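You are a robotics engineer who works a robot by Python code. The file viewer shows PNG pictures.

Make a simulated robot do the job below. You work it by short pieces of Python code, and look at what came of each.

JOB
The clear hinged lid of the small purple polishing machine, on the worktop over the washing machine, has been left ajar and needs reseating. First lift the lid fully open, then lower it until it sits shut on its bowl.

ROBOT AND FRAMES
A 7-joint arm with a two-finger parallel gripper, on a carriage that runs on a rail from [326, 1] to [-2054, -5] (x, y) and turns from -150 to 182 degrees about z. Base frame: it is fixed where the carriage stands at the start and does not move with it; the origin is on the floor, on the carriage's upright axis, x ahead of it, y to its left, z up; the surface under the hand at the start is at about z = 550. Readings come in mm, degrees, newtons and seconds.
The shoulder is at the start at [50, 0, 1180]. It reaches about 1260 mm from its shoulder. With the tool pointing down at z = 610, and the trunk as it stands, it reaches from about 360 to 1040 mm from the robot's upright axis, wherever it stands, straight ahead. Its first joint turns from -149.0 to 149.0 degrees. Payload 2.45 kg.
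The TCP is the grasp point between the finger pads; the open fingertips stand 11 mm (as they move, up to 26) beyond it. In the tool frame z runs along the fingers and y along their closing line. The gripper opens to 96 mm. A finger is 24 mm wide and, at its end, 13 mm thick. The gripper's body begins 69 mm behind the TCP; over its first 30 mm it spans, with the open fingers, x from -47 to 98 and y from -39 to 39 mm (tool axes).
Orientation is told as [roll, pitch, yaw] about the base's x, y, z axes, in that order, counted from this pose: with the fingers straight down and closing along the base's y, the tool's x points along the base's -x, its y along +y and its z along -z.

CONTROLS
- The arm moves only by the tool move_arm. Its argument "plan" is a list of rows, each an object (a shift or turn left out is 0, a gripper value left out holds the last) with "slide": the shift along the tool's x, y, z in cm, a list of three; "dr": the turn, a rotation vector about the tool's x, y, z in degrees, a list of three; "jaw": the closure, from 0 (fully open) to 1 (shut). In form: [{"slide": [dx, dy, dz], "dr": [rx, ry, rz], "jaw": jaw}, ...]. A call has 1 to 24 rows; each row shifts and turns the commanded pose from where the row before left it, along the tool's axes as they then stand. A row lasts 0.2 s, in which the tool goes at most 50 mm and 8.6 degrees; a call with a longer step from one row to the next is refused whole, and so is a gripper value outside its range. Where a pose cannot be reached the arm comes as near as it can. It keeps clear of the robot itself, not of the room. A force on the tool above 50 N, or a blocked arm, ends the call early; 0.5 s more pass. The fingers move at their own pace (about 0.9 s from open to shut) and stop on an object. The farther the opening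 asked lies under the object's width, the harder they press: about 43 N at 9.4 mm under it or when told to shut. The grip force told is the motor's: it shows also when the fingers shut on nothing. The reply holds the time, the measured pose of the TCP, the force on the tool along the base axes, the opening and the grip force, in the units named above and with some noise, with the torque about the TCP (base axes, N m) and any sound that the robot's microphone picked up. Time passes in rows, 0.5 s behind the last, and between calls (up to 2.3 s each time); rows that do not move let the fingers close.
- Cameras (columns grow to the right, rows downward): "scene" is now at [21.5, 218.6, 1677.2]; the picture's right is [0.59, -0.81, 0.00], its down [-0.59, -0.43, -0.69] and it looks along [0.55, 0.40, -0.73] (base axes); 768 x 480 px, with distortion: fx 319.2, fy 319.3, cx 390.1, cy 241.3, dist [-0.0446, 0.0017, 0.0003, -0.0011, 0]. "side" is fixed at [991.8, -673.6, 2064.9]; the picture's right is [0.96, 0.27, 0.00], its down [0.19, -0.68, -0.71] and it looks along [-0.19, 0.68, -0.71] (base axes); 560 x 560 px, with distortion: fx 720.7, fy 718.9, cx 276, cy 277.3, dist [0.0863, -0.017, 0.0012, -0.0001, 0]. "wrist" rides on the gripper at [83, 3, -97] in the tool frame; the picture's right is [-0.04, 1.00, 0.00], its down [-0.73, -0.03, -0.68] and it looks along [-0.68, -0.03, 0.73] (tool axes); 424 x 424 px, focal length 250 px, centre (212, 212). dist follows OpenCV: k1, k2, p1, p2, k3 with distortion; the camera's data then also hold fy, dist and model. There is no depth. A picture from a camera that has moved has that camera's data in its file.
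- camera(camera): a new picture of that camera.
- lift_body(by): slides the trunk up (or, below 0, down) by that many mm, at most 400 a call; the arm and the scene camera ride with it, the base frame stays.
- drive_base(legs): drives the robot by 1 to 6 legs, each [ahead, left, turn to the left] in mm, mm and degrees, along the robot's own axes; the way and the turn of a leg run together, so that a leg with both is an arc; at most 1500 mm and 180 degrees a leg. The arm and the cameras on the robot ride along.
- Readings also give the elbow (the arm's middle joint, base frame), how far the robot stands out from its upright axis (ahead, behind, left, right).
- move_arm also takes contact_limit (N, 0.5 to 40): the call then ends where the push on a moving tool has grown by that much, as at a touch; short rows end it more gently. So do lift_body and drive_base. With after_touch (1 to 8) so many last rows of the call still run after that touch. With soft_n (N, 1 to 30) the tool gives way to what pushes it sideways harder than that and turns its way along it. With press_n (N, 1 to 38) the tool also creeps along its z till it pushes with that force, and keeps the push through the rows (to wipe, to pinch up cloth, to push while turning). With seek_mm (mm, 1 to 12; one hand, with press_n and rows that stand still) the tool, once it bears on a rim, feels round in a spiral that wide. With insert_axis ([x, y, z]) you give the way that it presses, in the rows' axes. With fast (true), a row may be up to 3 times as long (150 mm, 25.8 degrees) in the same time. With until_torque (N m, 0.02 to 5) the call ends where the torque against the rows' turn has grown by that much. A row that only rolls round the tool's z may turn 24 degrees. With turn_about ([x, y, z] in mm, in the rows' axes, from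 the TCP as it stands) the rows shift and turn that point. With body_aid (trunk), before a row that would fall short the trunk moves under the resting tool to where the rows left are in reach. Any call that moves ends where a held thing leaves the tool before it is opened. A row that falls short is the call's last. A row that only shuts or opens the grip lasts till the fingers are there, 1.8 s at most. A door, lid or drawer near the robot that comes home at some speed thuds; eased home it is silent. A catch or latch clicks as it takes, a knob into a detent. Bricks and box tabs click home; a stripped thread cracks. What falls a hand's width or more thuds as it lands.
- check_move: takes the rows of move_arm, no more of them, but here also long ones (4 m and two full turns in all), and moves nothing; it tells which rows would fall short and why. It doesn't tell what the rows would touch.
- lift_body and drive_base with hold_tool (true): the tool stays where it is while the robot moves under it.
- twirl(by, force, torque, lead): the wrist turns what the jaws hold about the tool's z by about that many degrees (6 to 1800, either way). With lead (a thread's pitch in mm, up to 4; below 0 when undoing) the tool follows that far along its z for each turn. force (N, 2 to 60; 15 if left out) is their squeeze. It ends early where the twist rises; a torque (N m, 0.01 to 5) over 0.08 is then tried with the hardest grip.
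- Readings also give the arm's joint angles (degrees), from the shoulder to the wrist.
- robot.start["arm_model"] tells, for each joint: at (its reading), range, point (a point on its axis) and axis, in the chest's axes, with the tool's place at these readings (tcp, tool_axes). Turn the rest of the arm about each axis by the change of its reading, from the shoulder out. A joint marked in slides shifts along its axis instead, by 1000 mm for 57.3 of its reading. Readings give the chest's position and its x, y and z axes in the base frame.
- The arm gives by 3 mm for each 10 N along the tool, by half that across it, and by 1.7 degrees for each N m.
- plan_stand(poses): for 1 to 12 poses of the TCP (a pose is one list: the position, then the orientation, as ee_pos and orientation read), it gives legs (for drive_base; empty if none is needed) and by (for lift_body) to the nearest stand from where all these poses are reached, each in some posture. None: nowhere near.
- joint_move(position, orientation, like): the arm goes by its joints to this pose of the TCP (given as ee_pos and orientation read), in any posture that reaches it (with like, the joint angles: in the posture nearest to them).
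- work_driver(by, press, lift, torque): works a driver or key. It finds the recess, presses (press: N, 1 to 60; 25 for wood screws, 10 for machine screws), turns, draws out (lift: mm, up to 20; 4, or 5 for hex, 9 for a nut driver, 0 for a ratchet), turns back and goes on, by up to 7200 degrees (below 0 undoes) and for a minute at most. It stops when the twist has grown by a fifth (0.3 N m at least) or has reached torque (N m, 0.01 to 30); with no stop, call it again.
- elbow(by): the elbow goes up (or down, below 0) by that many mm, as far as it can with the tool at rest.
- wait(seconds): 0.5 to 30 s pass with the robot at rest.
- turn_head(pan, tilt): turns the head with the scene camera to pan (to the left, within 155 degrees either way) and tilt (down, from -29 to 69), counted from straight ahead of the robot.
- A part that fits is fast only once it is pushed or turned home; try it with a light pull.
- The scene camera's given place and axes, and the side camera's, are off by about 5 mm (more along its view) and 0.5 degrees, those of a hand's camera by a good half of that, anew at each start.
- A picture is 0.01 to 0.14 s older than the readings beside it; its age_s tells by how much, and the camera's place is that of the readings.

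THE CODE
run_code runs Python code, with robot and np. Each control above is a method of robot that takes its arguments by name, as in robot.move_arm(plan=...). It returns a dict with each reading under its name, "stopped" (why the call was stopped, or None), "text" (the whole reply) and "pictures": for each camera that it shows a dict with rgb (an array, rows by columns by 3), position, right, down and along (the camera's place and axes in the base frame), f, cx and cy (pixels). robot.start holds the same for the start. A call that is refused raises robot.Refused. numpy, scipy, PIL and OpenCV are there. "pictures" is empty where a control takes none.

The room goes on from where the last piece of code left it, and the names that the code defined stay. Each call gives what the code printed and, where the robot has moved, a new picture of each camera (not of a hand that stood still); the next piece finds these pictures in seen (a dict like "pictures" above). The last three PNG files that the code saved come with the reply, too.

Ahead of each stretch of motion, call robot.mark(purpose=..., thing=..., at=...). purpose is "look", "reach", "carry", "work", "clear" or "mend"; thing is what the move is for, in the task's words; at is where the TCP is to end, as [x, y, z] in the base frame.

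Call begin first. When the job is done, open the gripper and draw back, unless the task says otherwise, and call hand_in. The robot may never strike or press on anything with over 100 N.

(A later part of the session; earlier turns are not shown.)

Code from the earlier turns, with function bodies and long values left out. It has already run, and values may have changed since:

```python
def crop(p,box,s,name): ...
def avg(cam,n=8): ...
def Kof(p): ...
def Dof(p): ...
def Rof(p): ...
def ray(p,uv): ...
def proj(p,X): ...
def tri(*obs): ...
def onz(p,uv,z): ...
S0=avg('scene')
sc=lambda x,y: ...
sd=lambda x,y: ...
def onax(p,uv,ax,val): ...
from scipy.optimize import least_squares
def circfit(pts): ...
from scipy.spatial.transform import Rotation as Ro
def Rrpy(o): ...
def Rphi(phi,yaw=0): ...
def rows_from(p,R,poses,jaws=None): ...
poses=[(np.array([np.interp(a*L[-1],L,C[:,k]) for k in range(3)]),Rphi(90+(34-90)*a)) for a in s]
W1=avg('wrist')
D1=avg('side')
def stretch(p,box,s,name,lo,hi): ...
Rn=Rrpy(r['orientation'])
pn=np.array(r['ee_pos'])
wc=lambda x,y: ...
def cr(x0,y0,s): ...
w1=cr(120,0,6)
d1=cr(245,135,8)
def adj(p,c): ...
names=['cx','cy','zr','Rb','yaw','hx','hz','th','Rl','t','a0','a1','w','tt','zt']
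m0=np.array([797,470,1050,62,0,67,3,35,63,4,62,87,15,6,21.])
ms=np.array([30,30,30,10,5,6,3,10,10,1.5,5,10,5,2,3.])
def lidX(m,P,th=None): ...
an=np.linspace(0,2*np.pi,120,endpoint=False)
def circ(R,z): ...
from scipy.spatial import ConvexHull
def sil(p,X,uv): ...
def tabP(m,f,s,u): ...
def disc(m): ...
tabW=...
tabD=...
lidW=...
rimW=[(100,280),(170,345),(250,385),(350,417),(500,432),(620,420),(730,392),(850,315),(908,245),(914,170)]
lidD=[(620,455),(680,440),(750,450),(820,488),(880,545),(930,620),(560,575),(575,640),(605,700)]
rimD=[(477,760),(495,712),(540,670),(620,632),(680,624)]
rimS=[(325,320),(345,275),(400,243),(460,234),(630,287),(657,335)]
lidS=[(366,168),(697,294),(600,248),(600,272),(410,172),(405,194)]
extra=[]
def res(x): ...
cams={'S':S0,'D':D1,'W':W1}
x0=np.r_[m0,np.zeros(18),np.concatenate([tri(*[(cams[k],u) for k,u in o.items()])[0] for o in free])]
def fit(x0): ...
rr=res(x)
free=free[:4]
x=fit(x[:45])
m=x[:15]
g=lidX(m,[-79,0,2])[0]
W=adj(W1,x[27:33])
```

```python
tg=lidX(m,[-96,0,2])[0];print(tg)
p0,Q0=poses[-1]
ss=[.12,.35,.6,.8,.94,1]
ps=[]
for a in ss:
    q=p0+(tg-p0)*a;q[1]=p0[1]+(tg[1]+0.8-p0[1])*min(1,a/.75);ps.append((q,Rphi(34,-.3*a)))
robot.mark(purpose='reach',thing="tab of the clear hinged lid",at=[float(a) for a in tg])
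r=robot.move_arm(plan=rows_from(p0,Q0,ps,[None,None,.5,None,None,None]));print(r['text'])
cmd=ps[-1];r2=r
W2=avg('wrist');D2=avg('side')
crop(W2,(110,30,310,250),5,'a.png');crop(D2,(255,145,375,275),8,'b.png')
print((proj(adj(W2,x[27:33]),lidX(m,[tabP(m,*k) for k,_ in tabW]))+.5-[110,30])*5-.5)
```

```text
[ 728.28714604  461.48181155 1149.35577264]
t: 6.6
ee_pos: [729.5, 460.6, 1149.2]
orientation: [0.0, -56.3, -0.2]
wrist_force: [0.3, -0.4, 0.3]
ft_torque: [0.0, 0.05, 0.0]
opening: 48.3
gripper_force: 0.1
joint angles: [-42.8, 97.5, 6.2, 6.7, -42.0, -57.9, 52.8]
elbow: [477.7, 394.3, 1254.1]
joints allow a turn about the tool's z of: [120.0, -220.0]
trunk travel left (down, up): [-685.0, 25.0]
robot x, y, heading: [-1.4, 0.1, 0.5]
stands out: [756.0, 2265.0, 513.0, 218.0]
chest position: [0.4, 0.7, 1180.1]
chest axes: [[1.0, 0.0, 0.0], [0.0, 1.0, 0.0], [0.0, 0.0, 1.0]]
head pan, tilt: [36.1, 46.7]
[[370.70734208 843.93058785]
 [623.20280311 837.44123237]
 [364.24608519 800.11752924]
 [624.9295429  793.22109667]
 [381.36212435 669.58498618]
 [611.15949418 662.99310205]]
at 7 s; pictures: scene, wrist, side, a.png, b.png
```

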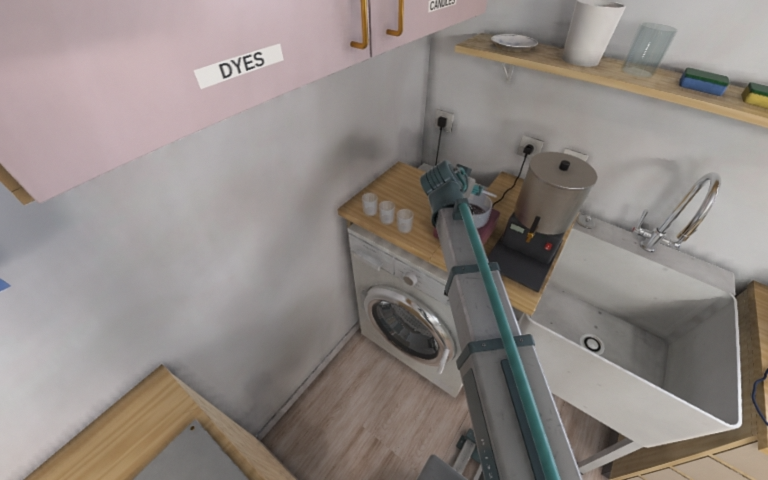

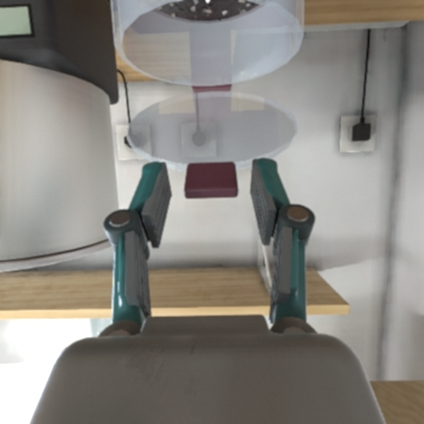

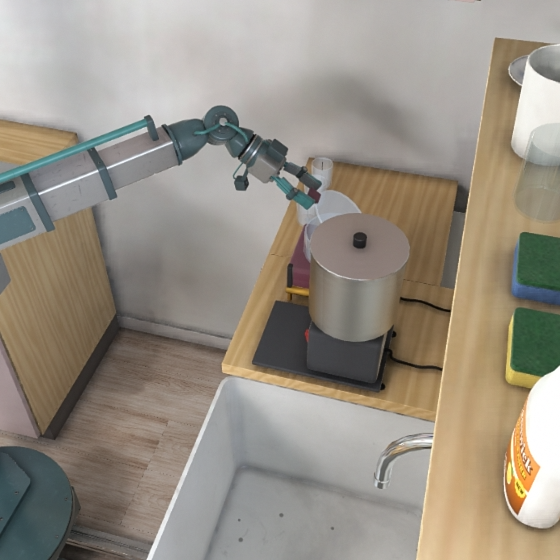

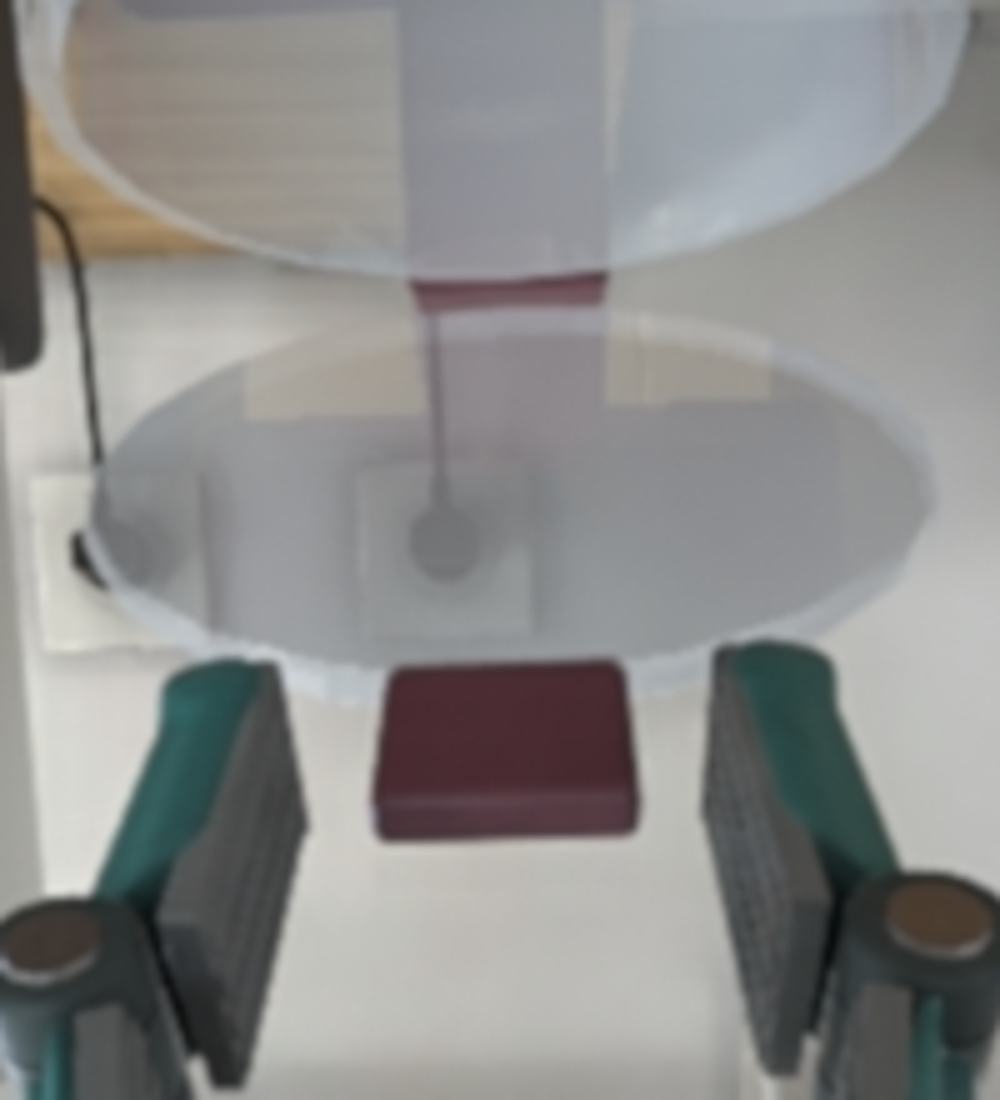

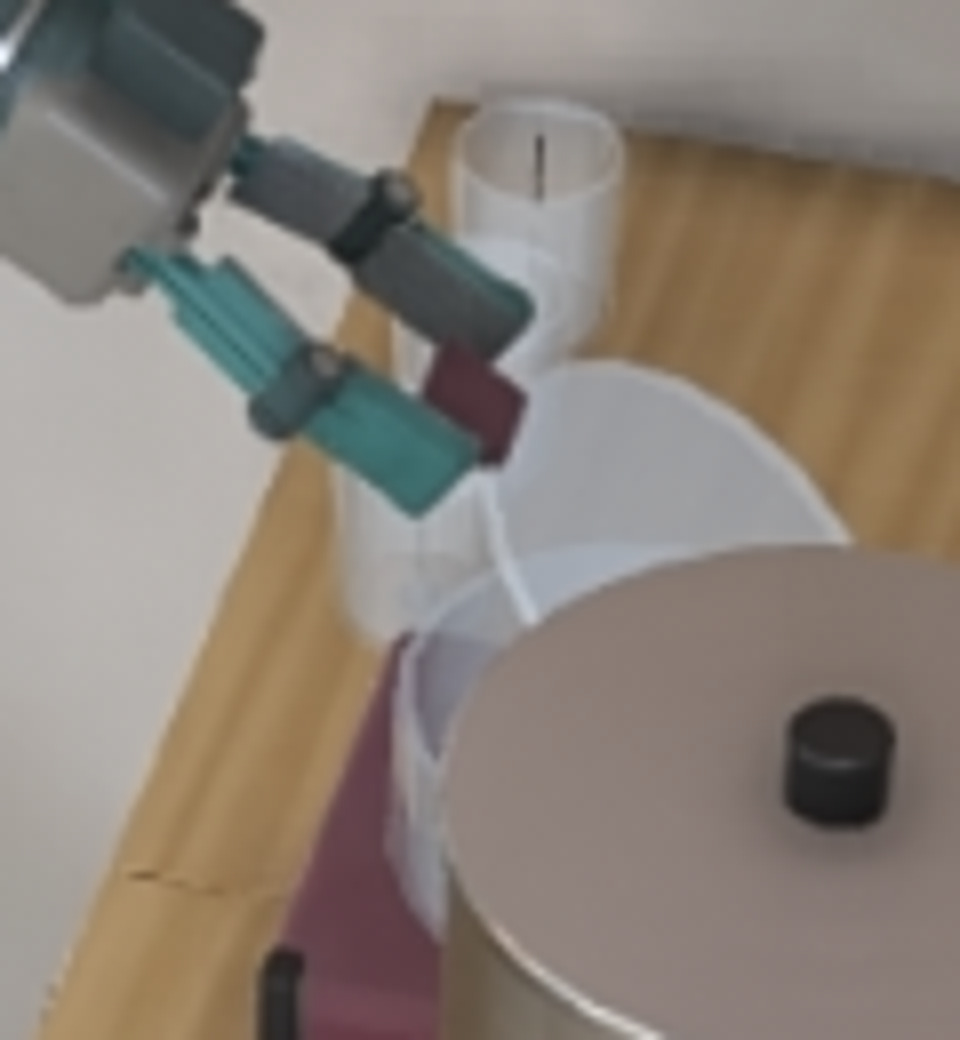

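```python
r=robot.move_arm(plan=[{'jaw':.735}]);print(r['text'])
W3=avg('wrist',4);crop(W3,(110,30,310,250),4,'a.png')
```

```text
t: 7.3
ee_pos: [728.9, 461.9, 1148.4]
orientation: [0.2, -56.4, -0.6]
wrist_force: [0.2, 1.9, -0.1]
mean force: [0.0, 0.96, 0.1]
ft_torque: [0.09, -0.03, 0.21]
opening: 30.0
gripper_force: 19.4
joint angles: [-42.9, 97.5, 6.2, 6.8, -42.3, -58.2, 53.3]
elbow: [477.0, 395.4, 1255.4]
joints allow a turn about the tool's z of: [120.0, -220.0]
trunk travel left (down, up): [-685.0, 25.0]
robot x, y, heading: [-1.4, 0.1, 0.5]
stands out: [758.0, 2265.0, 516.0, 218.0]
chest position: [0.4, 0.9, 1180.1]
chest axes: [[1.0, 0.0001, 0.0], [-0.0001, 1.0, -0.0001], [0.0, 0.0001, 1.0]]
head pan, tilt: [36.1, 46.7]
at 7 s; pictures: scene, wrist, side, a.png
```

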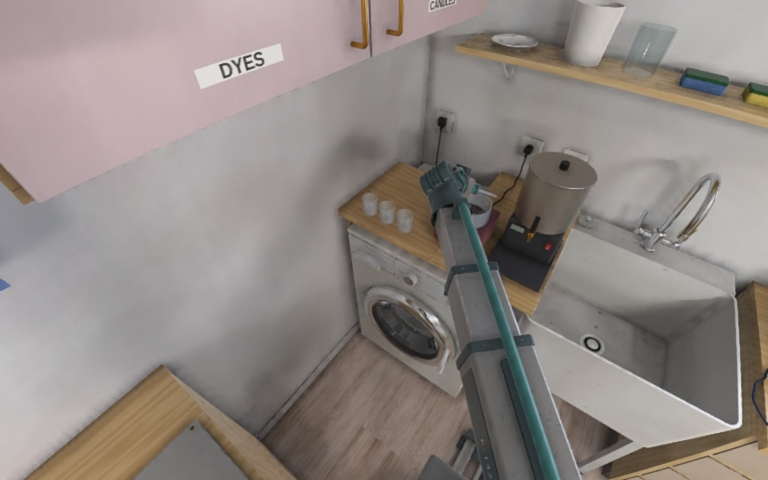

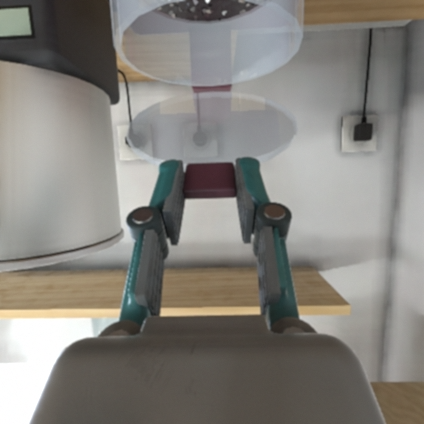

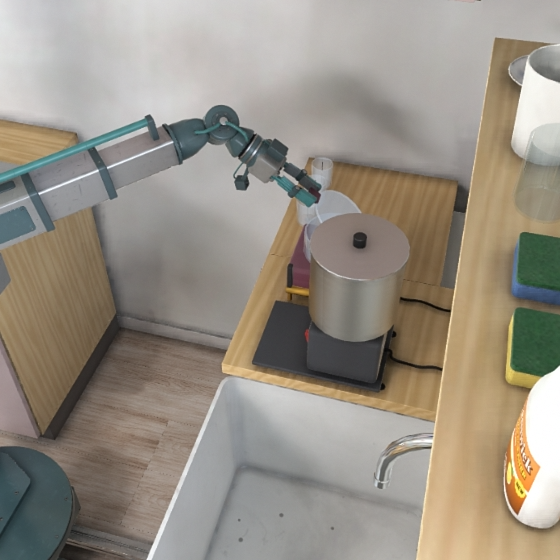

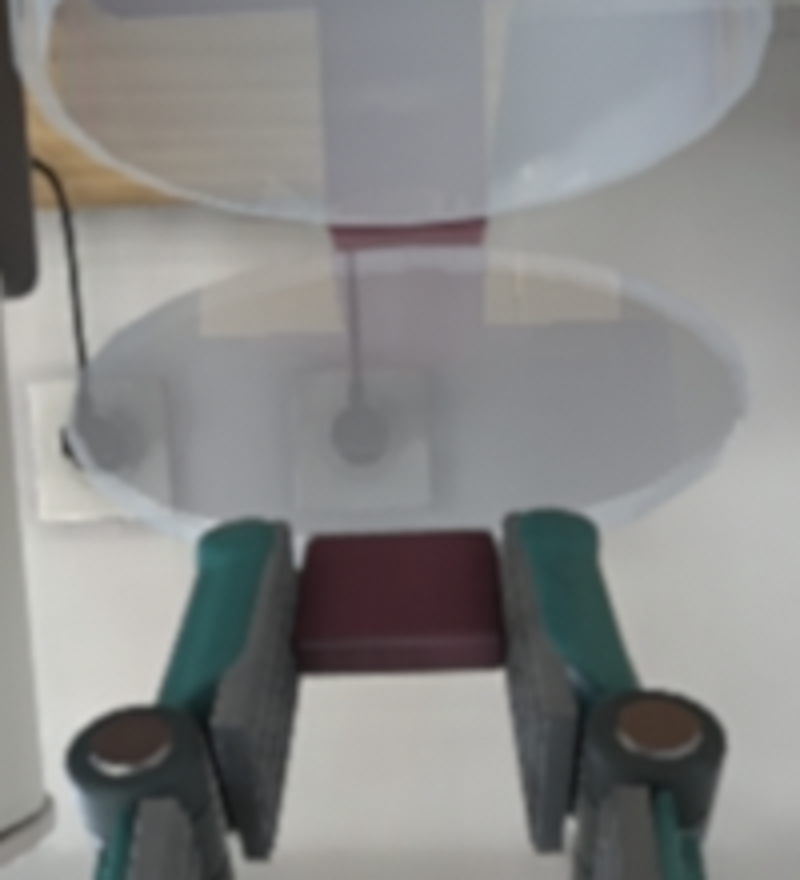

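```python
w2=cr(110,30,5)
tabW2=[((1,-1,1),(379,841)),((1,1,1),(636,833)),((1,-1,-1),(373,795)),((1,1,-1),(639,787)),((0,-1,-1),(390,667)),((0,1,-1),(622,659))]
lidW2=[(86,520),(105,460),(160,402),(250,358),(350,324),(500,308),(650,314),(770,342),(870,386),(925,450),(938,495),(895,590),(820,636),(660,698),(340,703),(170,648),(110,590)]
rimW2=[(18,50),(50,135),(110,188),(200,235),(310,268),(500,280),(620,272),(740,240),(880,168),(950,90),(969,20)]
def e2(x):
    m=x[:15];M=dict(zip(names,m));W=adj(W2,x[27:33]+x[45:51])
    return np.r_[x[45:51]/[.7,.7,.7,.15,.15,.15],(proj(W,lidX(m,[tabP(m,*k) for k,_ in tabW2]))-[w2(*u) for _,u in tabW2]).ravel()/.5,
      sil(W,lidX(m,disc(m)),[w2(*u) for u in lidW2])/.6,sil(W,lidX(m,circ(M['Rb'],0),0),[w2(*u) for u in rimW2])/.6]
extra=[e2];x=fit(np.r_[x[:45],np.zeros(6)]);m=x[:15]
```

```text
rms 0.6560977150719499 max 2.6542347766090244
{'cx': (794.5, 2.5), 'cy': (461.2, 0.5), 'zr': (1048.3, 1.9), 'Rb': (63.9, 0.6), 'yaw': (-0.4, 0.3), 'hx': (72.2, 0.8), 'hz': (6.2, 1.9), 'th': (35.8, 0.4), 'Rl': (64.7, 0.5), 't': (4.0, 0.6), 'a0': (61.4, 0.8), 'a1': (86.2, 0.9), 'w': (14.1, 0.1), 'tt': (6.4, 0.3), 'zt': (21.0, 2.2)}
[[ 2.22 -1.75 -0.93 -0.14 -0.31  0.03]
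 [ 0.15  0.07  2.98  0.25  0.32  0.  ]
 [ 0.9   0.09 -1.53 -0.66 -0.01  0.26]]
hinge [[ 866.7456447   460.66581265 1054.52901702]] tab tip [[ 735.73730204  461.58784448 1143.76742372]]
at 7 s; pictures: none, as the robot has not moved
```

```python
H=np.array([866.5,460.7,1053.5]);TH0=35.8
ax=Ro.from_euler('z',-.4,degrees=True).apply([0,1,0])
PIV=17.
g0=cmd[0]+PIV*cmd[1][:,2]
def pose(th,dr=0):
    v=Ro.from_rotvec(ax*(th-TH0),degrees=True).apply(g0-H);v=v*(1+dr/np.linalg.norm(v))
    Q=Ro.from_rotvec(ax*.7*(th-TH0),degrees=True).as_matrix()@Rphi(34,-.3)
    return H+v-PIV*Q[:,2],Q
ths=np.linspace(TH0,82,17)[1:]
ps=[pose(t) for t in ths]
robot.mark(purpose='work',thing='clear hinged lid: lift fully open',at=[float(a) for a in ps[-1][0]])
r=robot.move_arm(plan=rows_from(*cmd,ps),contact_limit=6);print(r['text']);print(ps[-1][0])
def state(r):
    Q=Rrpy(r['orientation']);g=np.array(r['ee_pos'])+PIV*Q[:,2];v=g-H;v0=g0-H
    th=TH0+np.degrees(np.arctan2(v[2],-v[0])-np.arctan2(v0[2],-v0[0]));u=v/np.linalg.norm(v);t=np.cross(ax,u)
    F=np.array(r.get('mean force',r['wrist_force']));print('theta %.1f radius %.1f Frad %.1f Ftan %.1f Fy %.1f'%(th,np.linalg.norm(v),F@u,F@t,F[1]));return th
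state(r)
W4=avg('wrist',4);D4=avg('side',4);crop(W4,(110,30,310,250),4,'a.png');crop(D4,(280,110,420,270),6,'b.png')
```

```text
t: 12.9
ee_pos: [823.0, 461.7, 1213.5]
orientation: [-0.1, -28.2, -0.1]
wrist_force: [1.5, 0.4, -3.8]
ft_torque: [-0.16, -0.03, 0.01]
opening: 30.0
gripper_force: 19.4
joint angles: [-34.6, 105.5, 10.7, 11.3, -15.8, -82.1, 33.6]
elbow: [640.4, 406.0, 1381.1]
joints allow a turn about the tool's z of: [130.0, -200.0]
trunk travel left (down, up): [-685.0, 25.0]
robot x, y, heading: [-1.4, 0.1, 0.5]
stands out: [845.0, 2265.0, 514.0, 219.0]
chest position: [0.7, 1.1, 1179.1]
chest axes: [[1.0, -0.0001, -0.0005], [0.0001, 1.0, -0.0002], [0.0005, 0.0002, 1.0]]
head pan, tilt: [36.1, 46.7]
stopped in row 16: the force on the tool changed by as much as was asked; the commanded pose now lies on the row's line, as far along as the tool got
[ 836.092858    461.52917347 1218.42709958]
theta 77.2 radius 149.3 Frad -4.0 Ftan 0.6 Fy 0.4
at 13 s; pictures: scene, wrist, side, a.png, b.png
```

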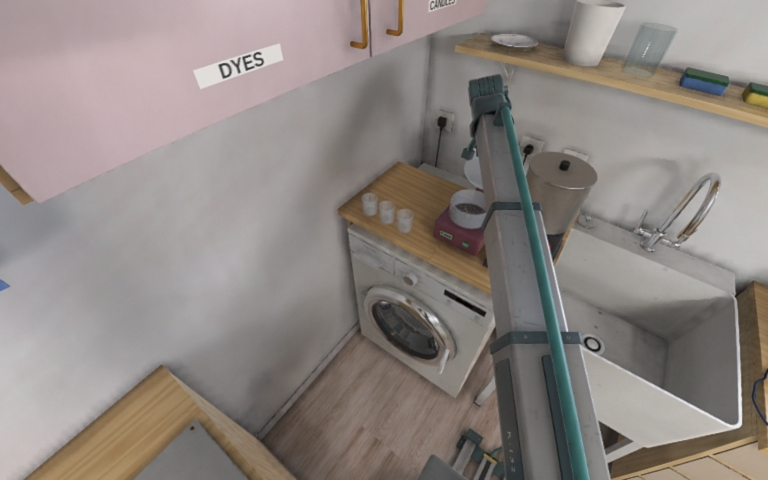

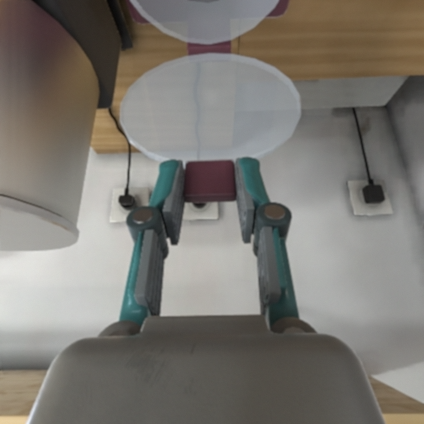

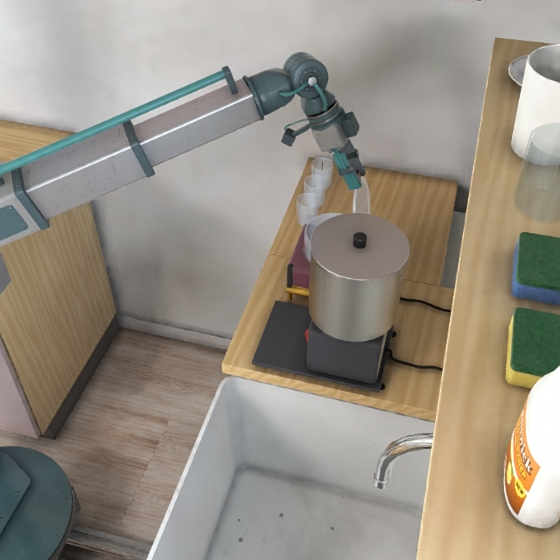

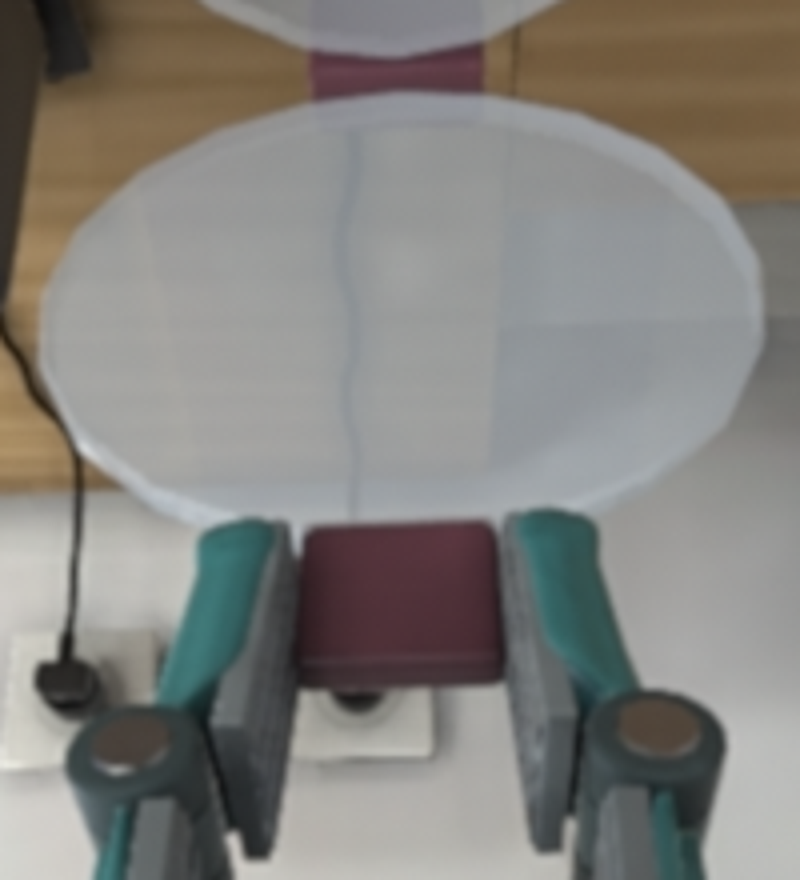

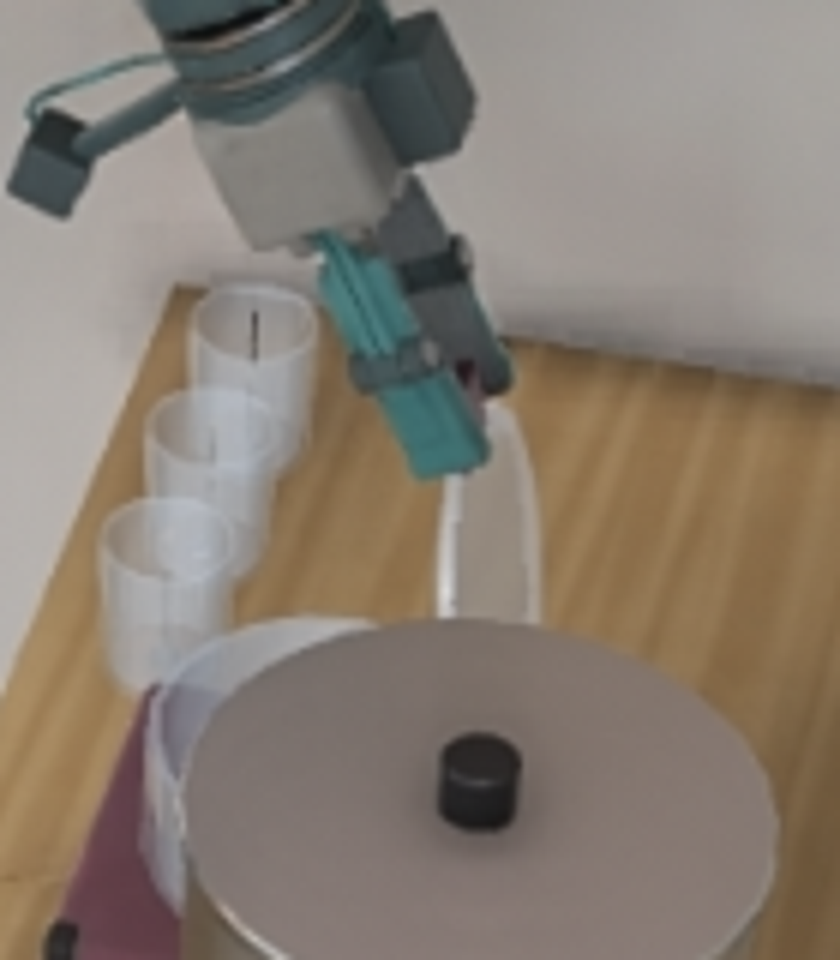

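```python
cur=pose(76.8)
ths=np.r_[76.8+2.4*np.arange(1,6),88.8+1.15*np.arange(1,20)]
drf=lambda t:np.interp(t,[76.8,82,110,125],[0,-1.3,-2.3,-2.6])
ps=[pose(t,drf(t)) for t in ths]
robot.mark(purpose='work',thing='clear hinged lid: lift fully open',at=[float(a) for a in ps[-1][0]])
r=robot.move_arm(plan=rows_from(*cur,ps),contact_limit=6);print(r['text']);print(ps[-1][0])
state(r)
W5=avg('wrist',4);D5=avg('side',4);crop(W5,(110,10,310,230),4,'a.png');crop(D5,(280,110,420,270),6,'b.png')
```

```text
t: 17.1
ee_pos: [883.6, 461.2, 1217.7]
orientation: [-0.1, -11.2, 0.1]
wrist_force: [-0.4, 0.7, 0.0]
ft_torque: [-0.05, 0.01, -0.02]
opening: 30.0
gripper_force: 20.0
joint angles: [-30.3, 105.3, 13.8, 14.3, -5.7, -95.5, 29.1]
elbow: [759.5, 413.1, 1404.3]
joints allow a turn about the tool's z of: [140.0, -200.0]
trunk travel left (down, up): [-685.0, 25.0]
robot x, y, heading: [-1.4, 0.1, 0.5]
stands out: [915.0, 2265.0, 513.0, 219.0]
chest position: [-0.6, -0.4, 1179.4]
chest axes: [[1.0, -0.0001, 0.0002], [0.0001, 1.0, -0.0002], [-0.0002, 0.0002, 1.0]]
head pan, tilt: [36.1, 46.7]
stopped in row 17: the force on the tool changed by as much as was asked; the commanded pose now lies on the row's line, as far along as the tool got
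[ 915.5636292   460.96454117 1210.66844509]
theta 98.8 radius 148.9 Frad -0.1 Ftan -0.4 Fy 0.7
at 17 s; pictures: scene, wrist, side, a.png, b.png
```

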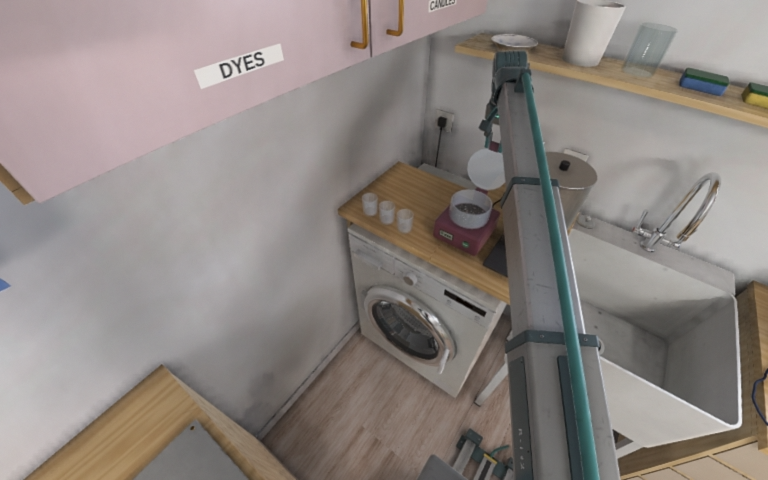

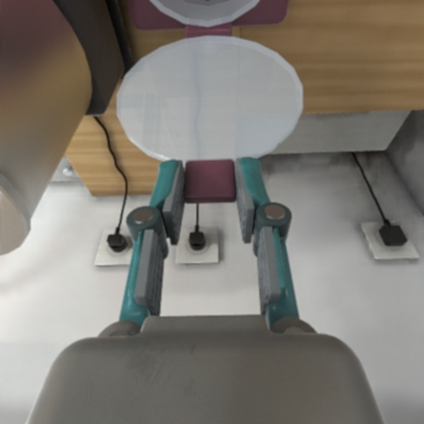

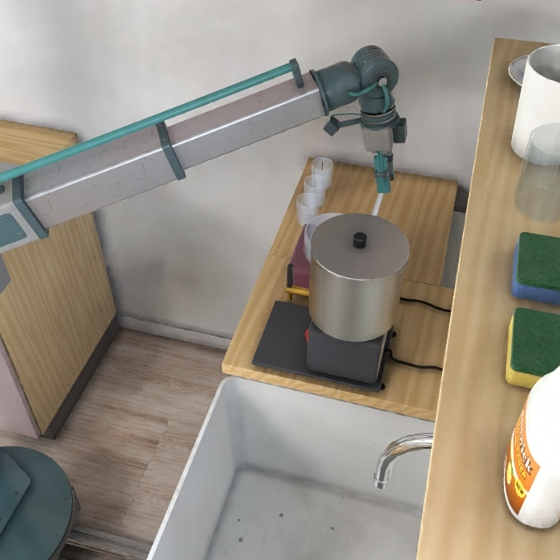

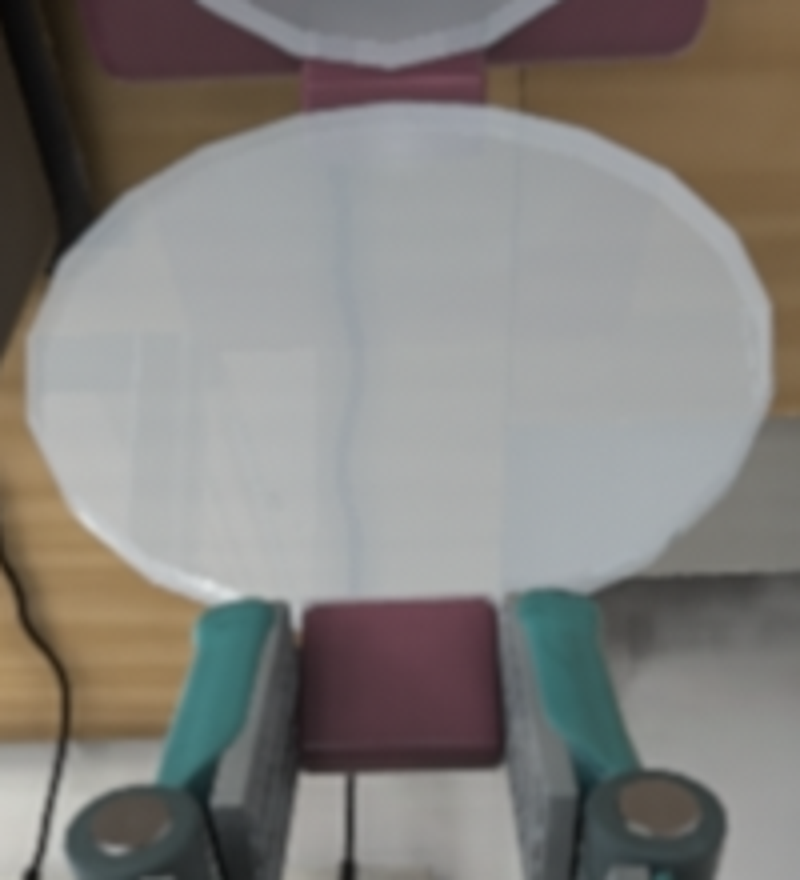

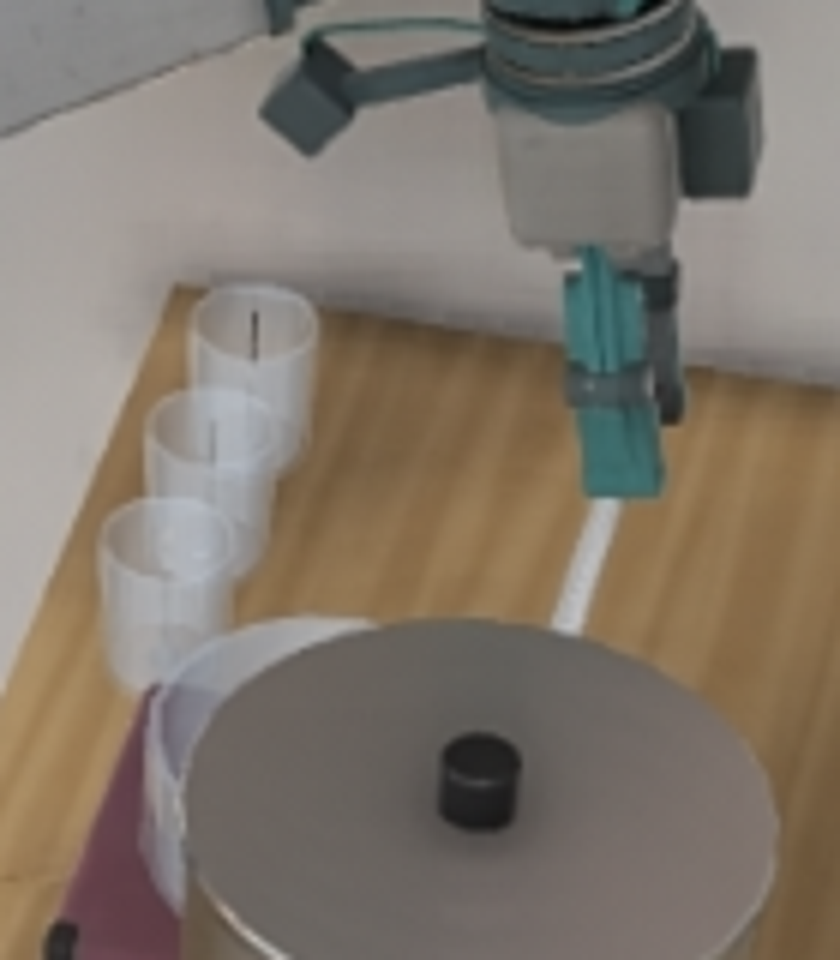

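```python
cur=pose(99,drf(99))
ths=99+.6*np.arange(1,21)
ps=[pose(t,drf(t)) for t in ths]
r=robot.move_arm(plan=rows_from(*cur,ps),contact_limit=4.5);print(r['text'])
state(r)
W6=avg('wrist',4);D6=avg('side',4);S6=avg('scene',4);crop(S6,(410,130,530,280),6,'a.png');crop(D6,(280,110,420,270),6,'b.png')
```

```text
t: 18.4
ee_pos: [885.5, 461.9, 1217.4]
orientation: [0.1, -9.8, 0.1]
wrist_force: [-1.8, 0.0, 0.4]
ft_torque: [-0.11, 0.03, 0.04]
opening: 30.0
gripper_force: 19.8
joint angles: [-30.1, 105.2, 13.9, 14.5, -4.9, -96.7, 29.0]
elbow: [766.1, 414.3, 1405.2]
joints allow a turn about the tool's z of: [140.0, -200.0]
trunk travel left (down, up): [-685.0, 25.0]
robot x, y, heading: [-1.4, 0.1, 0.5]
stands out: [918.0, 2265.0, 512.0, 219.0]
chest position: [-0.7, -0.5, 1179.4]
chest axes: [[1.0, -0.0001, 0.0002], [0.0001, 1.0, -0.0001], [-0.0002, 0.0001, 1.0]]
head pan, tilt: [36.1, 46.7]
stopped in row 4: the force on the tool changed by as much as was asked; the commanded pose now lies on the row's line, as far along as the tool got
theta 99.4 radius 148.8 Frad 0.1 Ftan -1.8 Fy 0.0
at 18 s; pictures: scene, wrist, side, a.png, b.png
```

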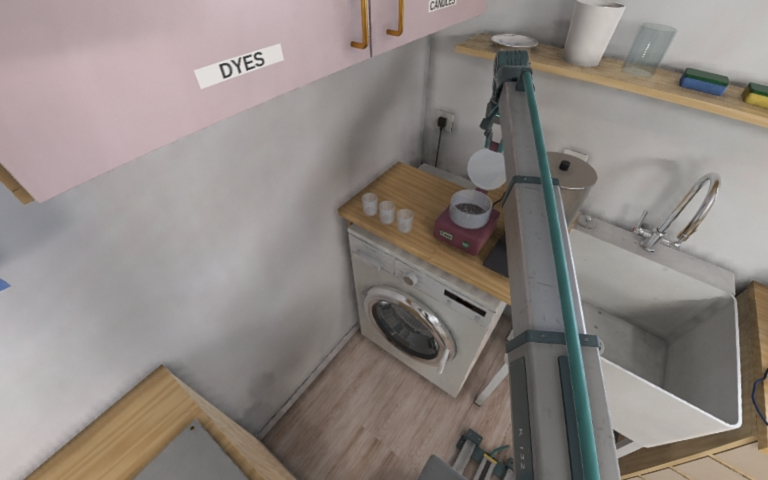

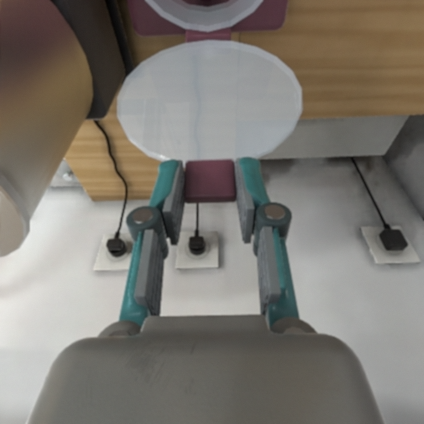

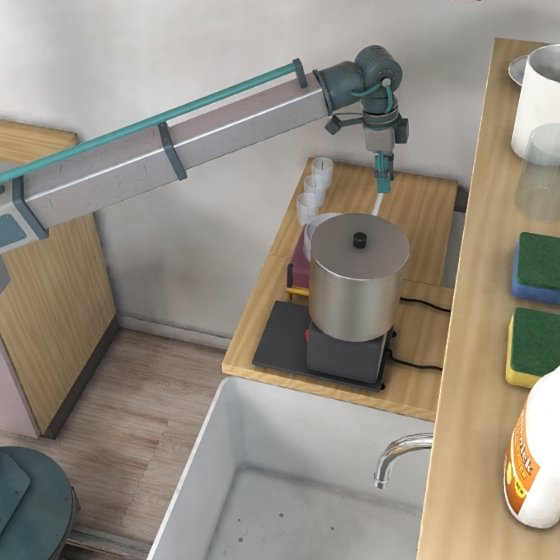

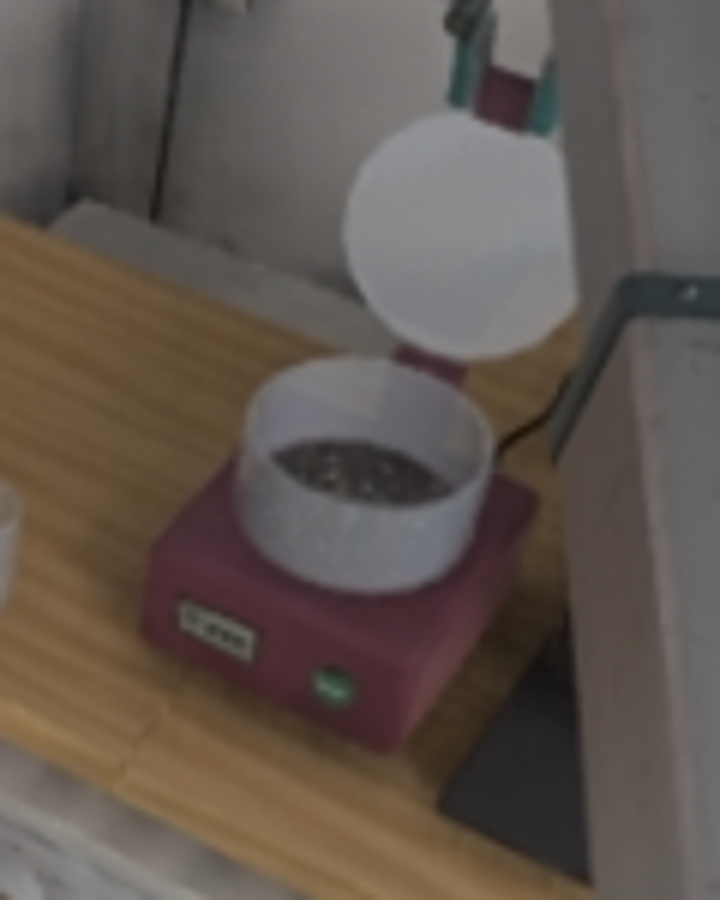

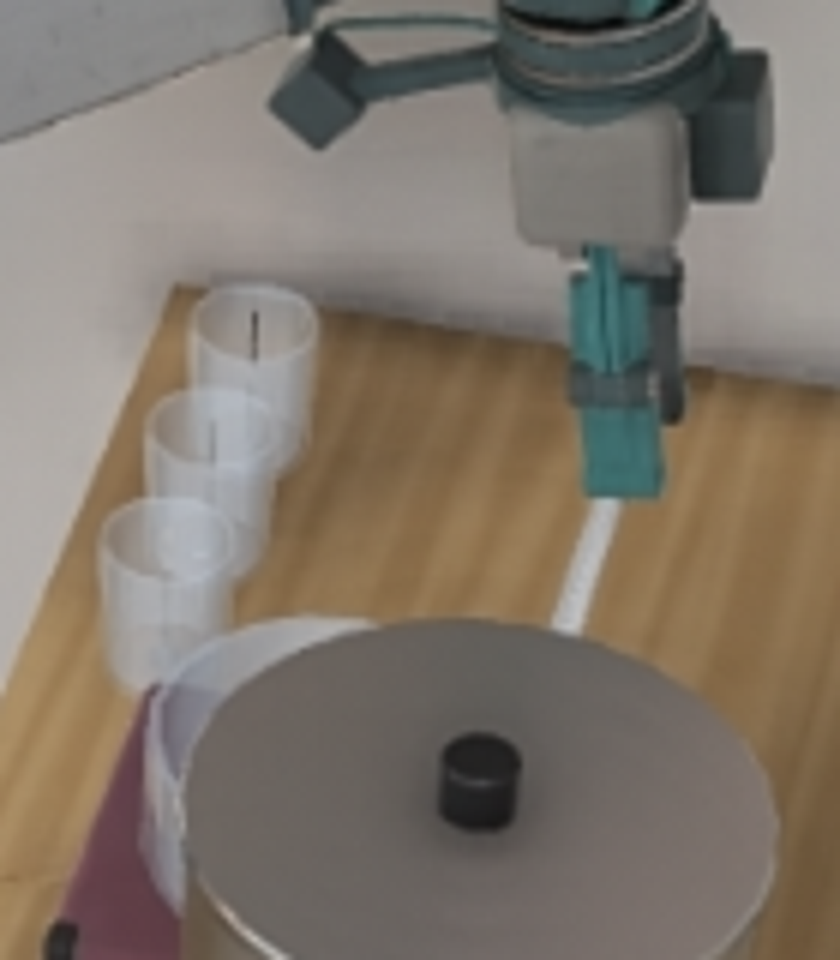

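```python
drf=lambda t:np.interp(t,[0,36,77,100],[.8,0,-1.3,-1.9])
cur=pose(99.8,drf(99.8))
ths=np.r_[np.linspace(99.8,6,17)[1:],6-1.25*np.arange(1,9)]
ps=[pose(t,drf(t)) for t in ths]
rows=rows_from(*cur,ps);ck=robot.check_move(plan=rows)['text'];print(ck)
if 'every row is in reach' in ck:
    robot.mark(purpose='work',thing='clear hinged lid: lower until shut on its bowl',at=[float(a) for a in pose(0,.8)[0]])
    r=robot.move_arm(plan=rows,contact_limit=7);print(r['text'])
    state(r)
    W7=avg('wrist',4);D7=avg('side',4);S7=avg('scene',4);crop(W7,(90,50,330,290),4,'a.png');crop(D7,(240,170,380,310),6,'b.png');crop(S7,(410,160,530,280),7,'c.png')
```

```text
every row is in reach
t: 23.0
ee_pos: [796.0, 461.9, 1205.4]
orientation: [0.3, -32.8, 0.1]
wrist_force: [2.6, 2.0, -8.5]
ft_torque: [-0.02, 0.13, -0.03]
opening: 30.0
gripper_force: 20.2
joint angles: [-36.2, 105.0, 9.7, 10.2, -18.9, -78.0, 35.6]
elbow: [600.3, 402.1, 1360.6]
joints allow a turn about the tool's z of: [130.0, -200.0]
trunk travel left (down, up): [-685.0, 25.0]
robot x, y, heading: [-1.4, 0.1, 0.5]
stands out: [821.0, 2265.0, 513.0, 218.0]
chest position: [0.9, 0.5, 1179.5]
chest axes: [[1.0, 0.0001, -0.0007], [-0.0001, 1.0, -0.0005], [0.0007, 0.0005, 1.0]]
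head pan, tilt: [36.1, 46.7]
stopped in row 7: the force on the tool changed by as much as was asked; the commanded pose now lies on the row's line, as far along as the tool got
theta 67.0 radius 150.6 Frad -8.8 Ftan -1.1 Fy 2.0
at 23 s; pictures: scene, wrist, side, a.png, b.png, c.png
```

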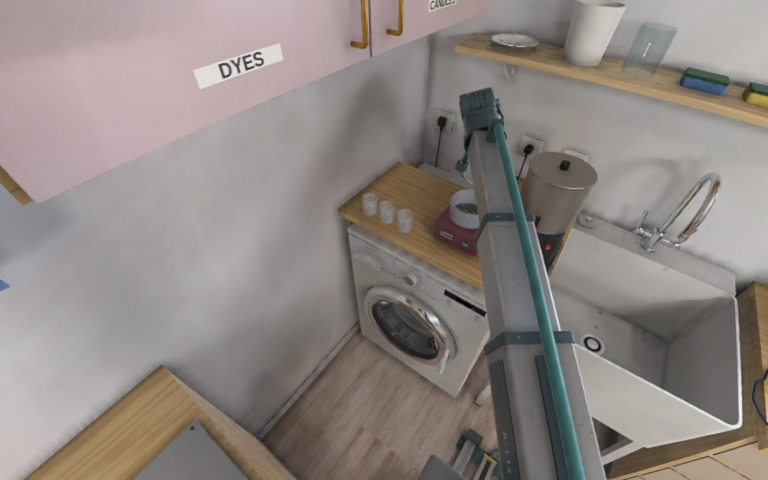

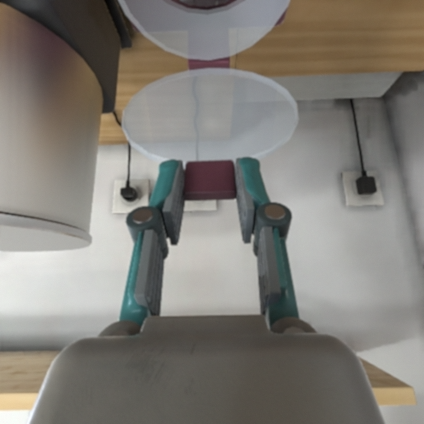

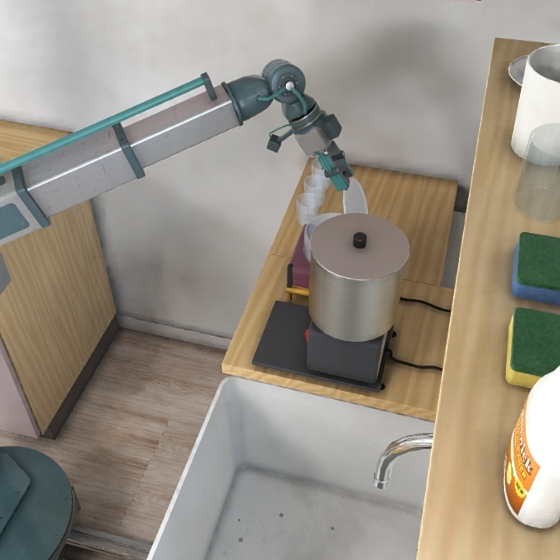

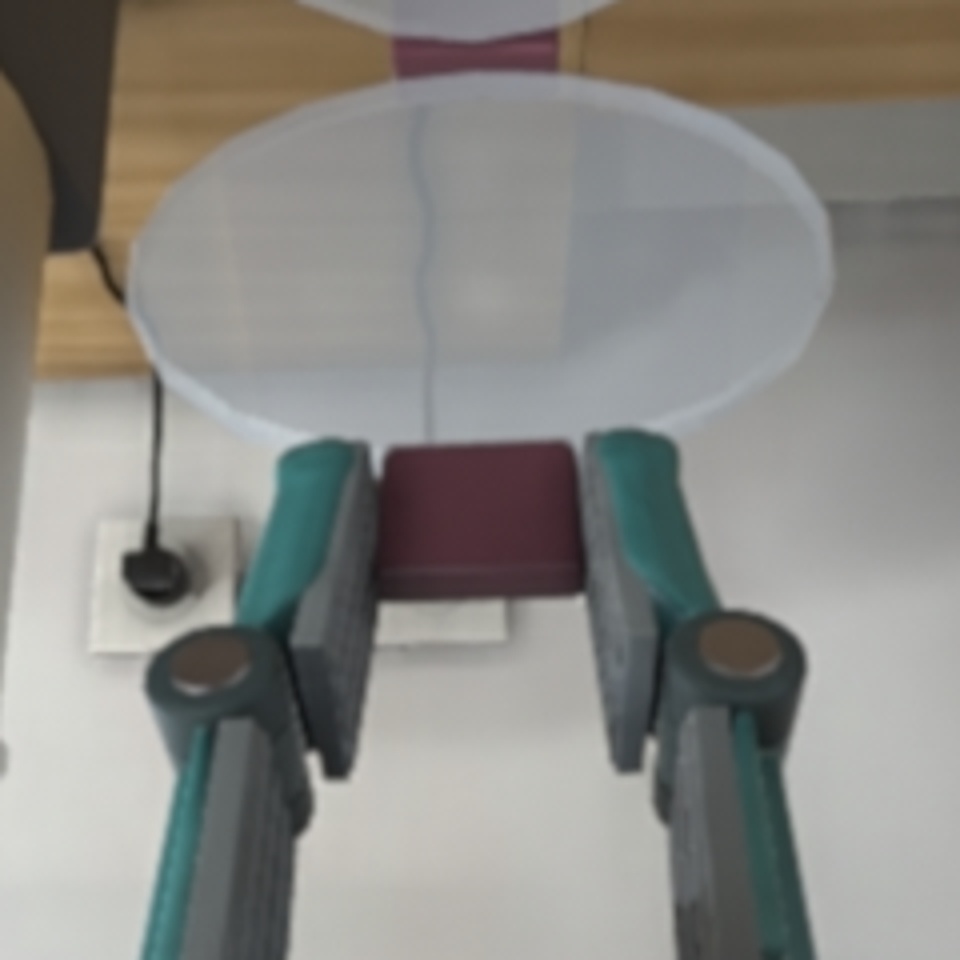

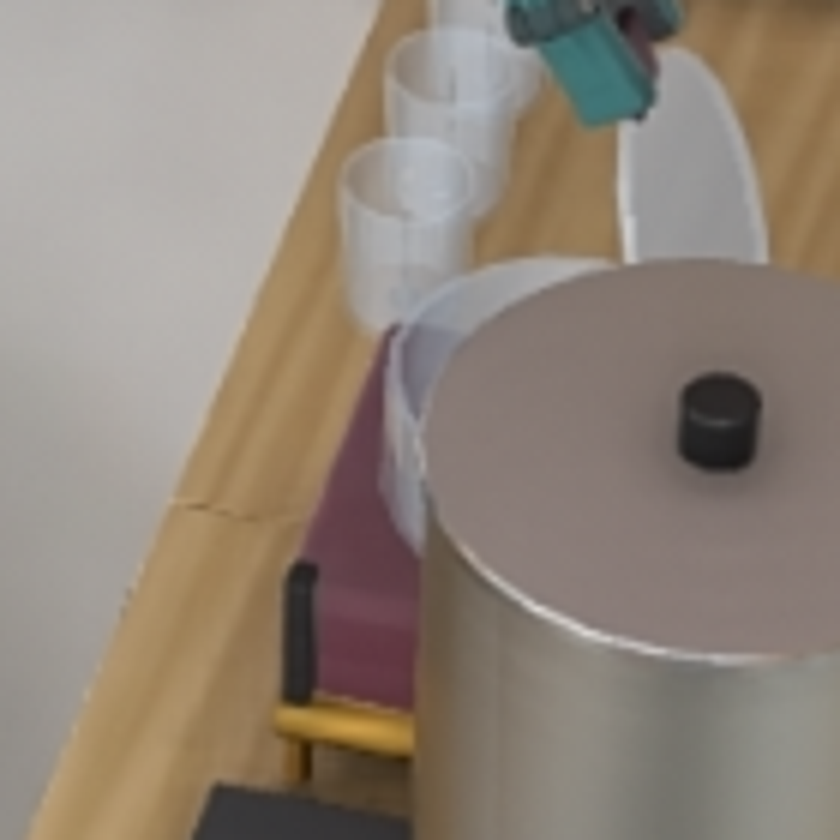

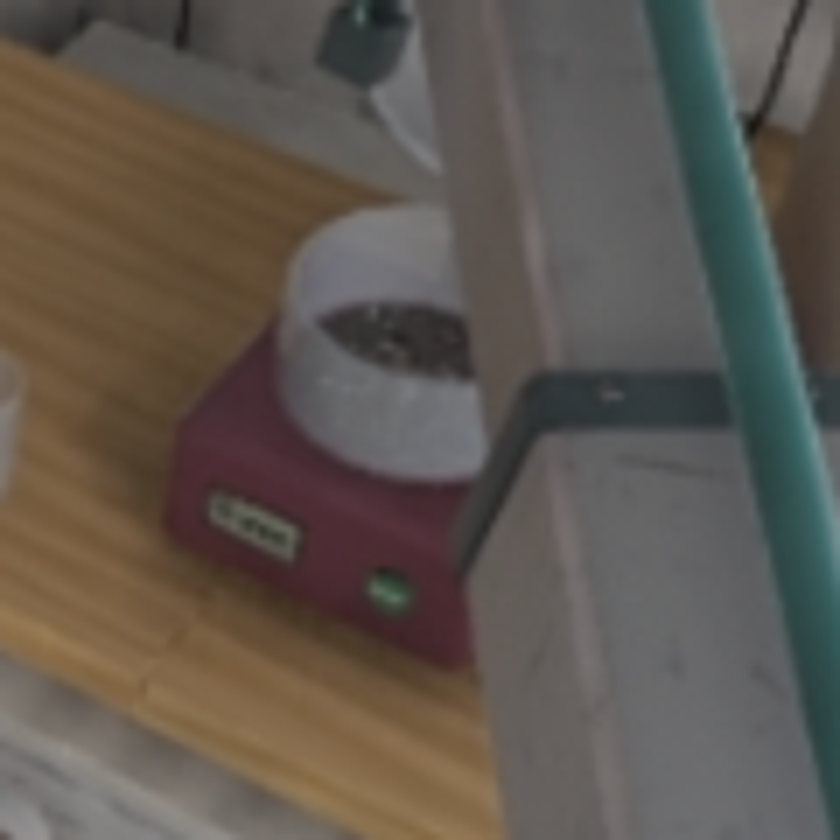

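```python
def arc_from(r,ths,rel,k=.7):
    Q=Rrpy(r['orientation']);p=np.array(r['ee_pos']);g=p+PIV*Q[:,2];th0=state(r);out=[]
    for t in ths:
        v=Ro.from_rotvec(ax*(t-th0),degrees=True).apply(g-H);v*=1+rel(t)/np.linalg.norm(v)
        Q2=Ro.from_rotvec(ax*k*(t-th0),degrees=True).as_matrix()@Q
        out.append((H+v-PIV*Q2[:,2],Q2))
    return rows_from(p,Q,out),out
rows,ps=arc_from(r,np.linspace(67,9,17)[1:],lambda t:np.interp(t,[0,36,60,67],[-1.4,-1.7,-2.2,0]))
r=robot.move_arm(plan=rows,contact_limit=15);print(r['text'])
state(r)
W7=avg('wrist',4);D7=avg('side',4);crop(W7,(90,50,330,290),4,'a.png');crop(D7,(240,170,380,310),6,'b.png')
```

```text
theta 67.0 radius 150.6 Frad -8.8 Ftan -1.1 Fy 2.0
t: 30.1
ee_pos: [702.1, 463.1, 1082.9]
orientation: [-1.2, -74.6, 0.9]
wrist_force: [-4.7, -0.8, 2.0]
ft_torque: [0.07, -0.06, -0.07]
opening: 30.0
gripper_force: 19.4
joint angles: [-46.3, 86.3, 5.0, 5.5, -72.5, -47.4, 80.3]
elbow: [422.2, 393.4, 1146.9]
joints allow a turn about the tool's z of: [90.0, -250.0]
trunk travel left (down, up): [-685.0, 25.0]
robot x, y, heading: [-1.4, 0.1, 0.5]
stands out: [730.0, 2265.0, 506.0, 218.0]
chest position: [-1.0, -0.5, 1179.7]
chest axes: [[1.0, 0.0, 0.0006], [0.0, 1.0, 0.0002], [-0.0006, -0.0002, 1.0]]
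head pan, tilt: [36.1, 46.7]
theta 10.5 radius 150.1 Frad 5.0 Ftan 1.2 Fy -0.8
at 30 s; pictures: scene, wrist, side, a.png, b.png
```

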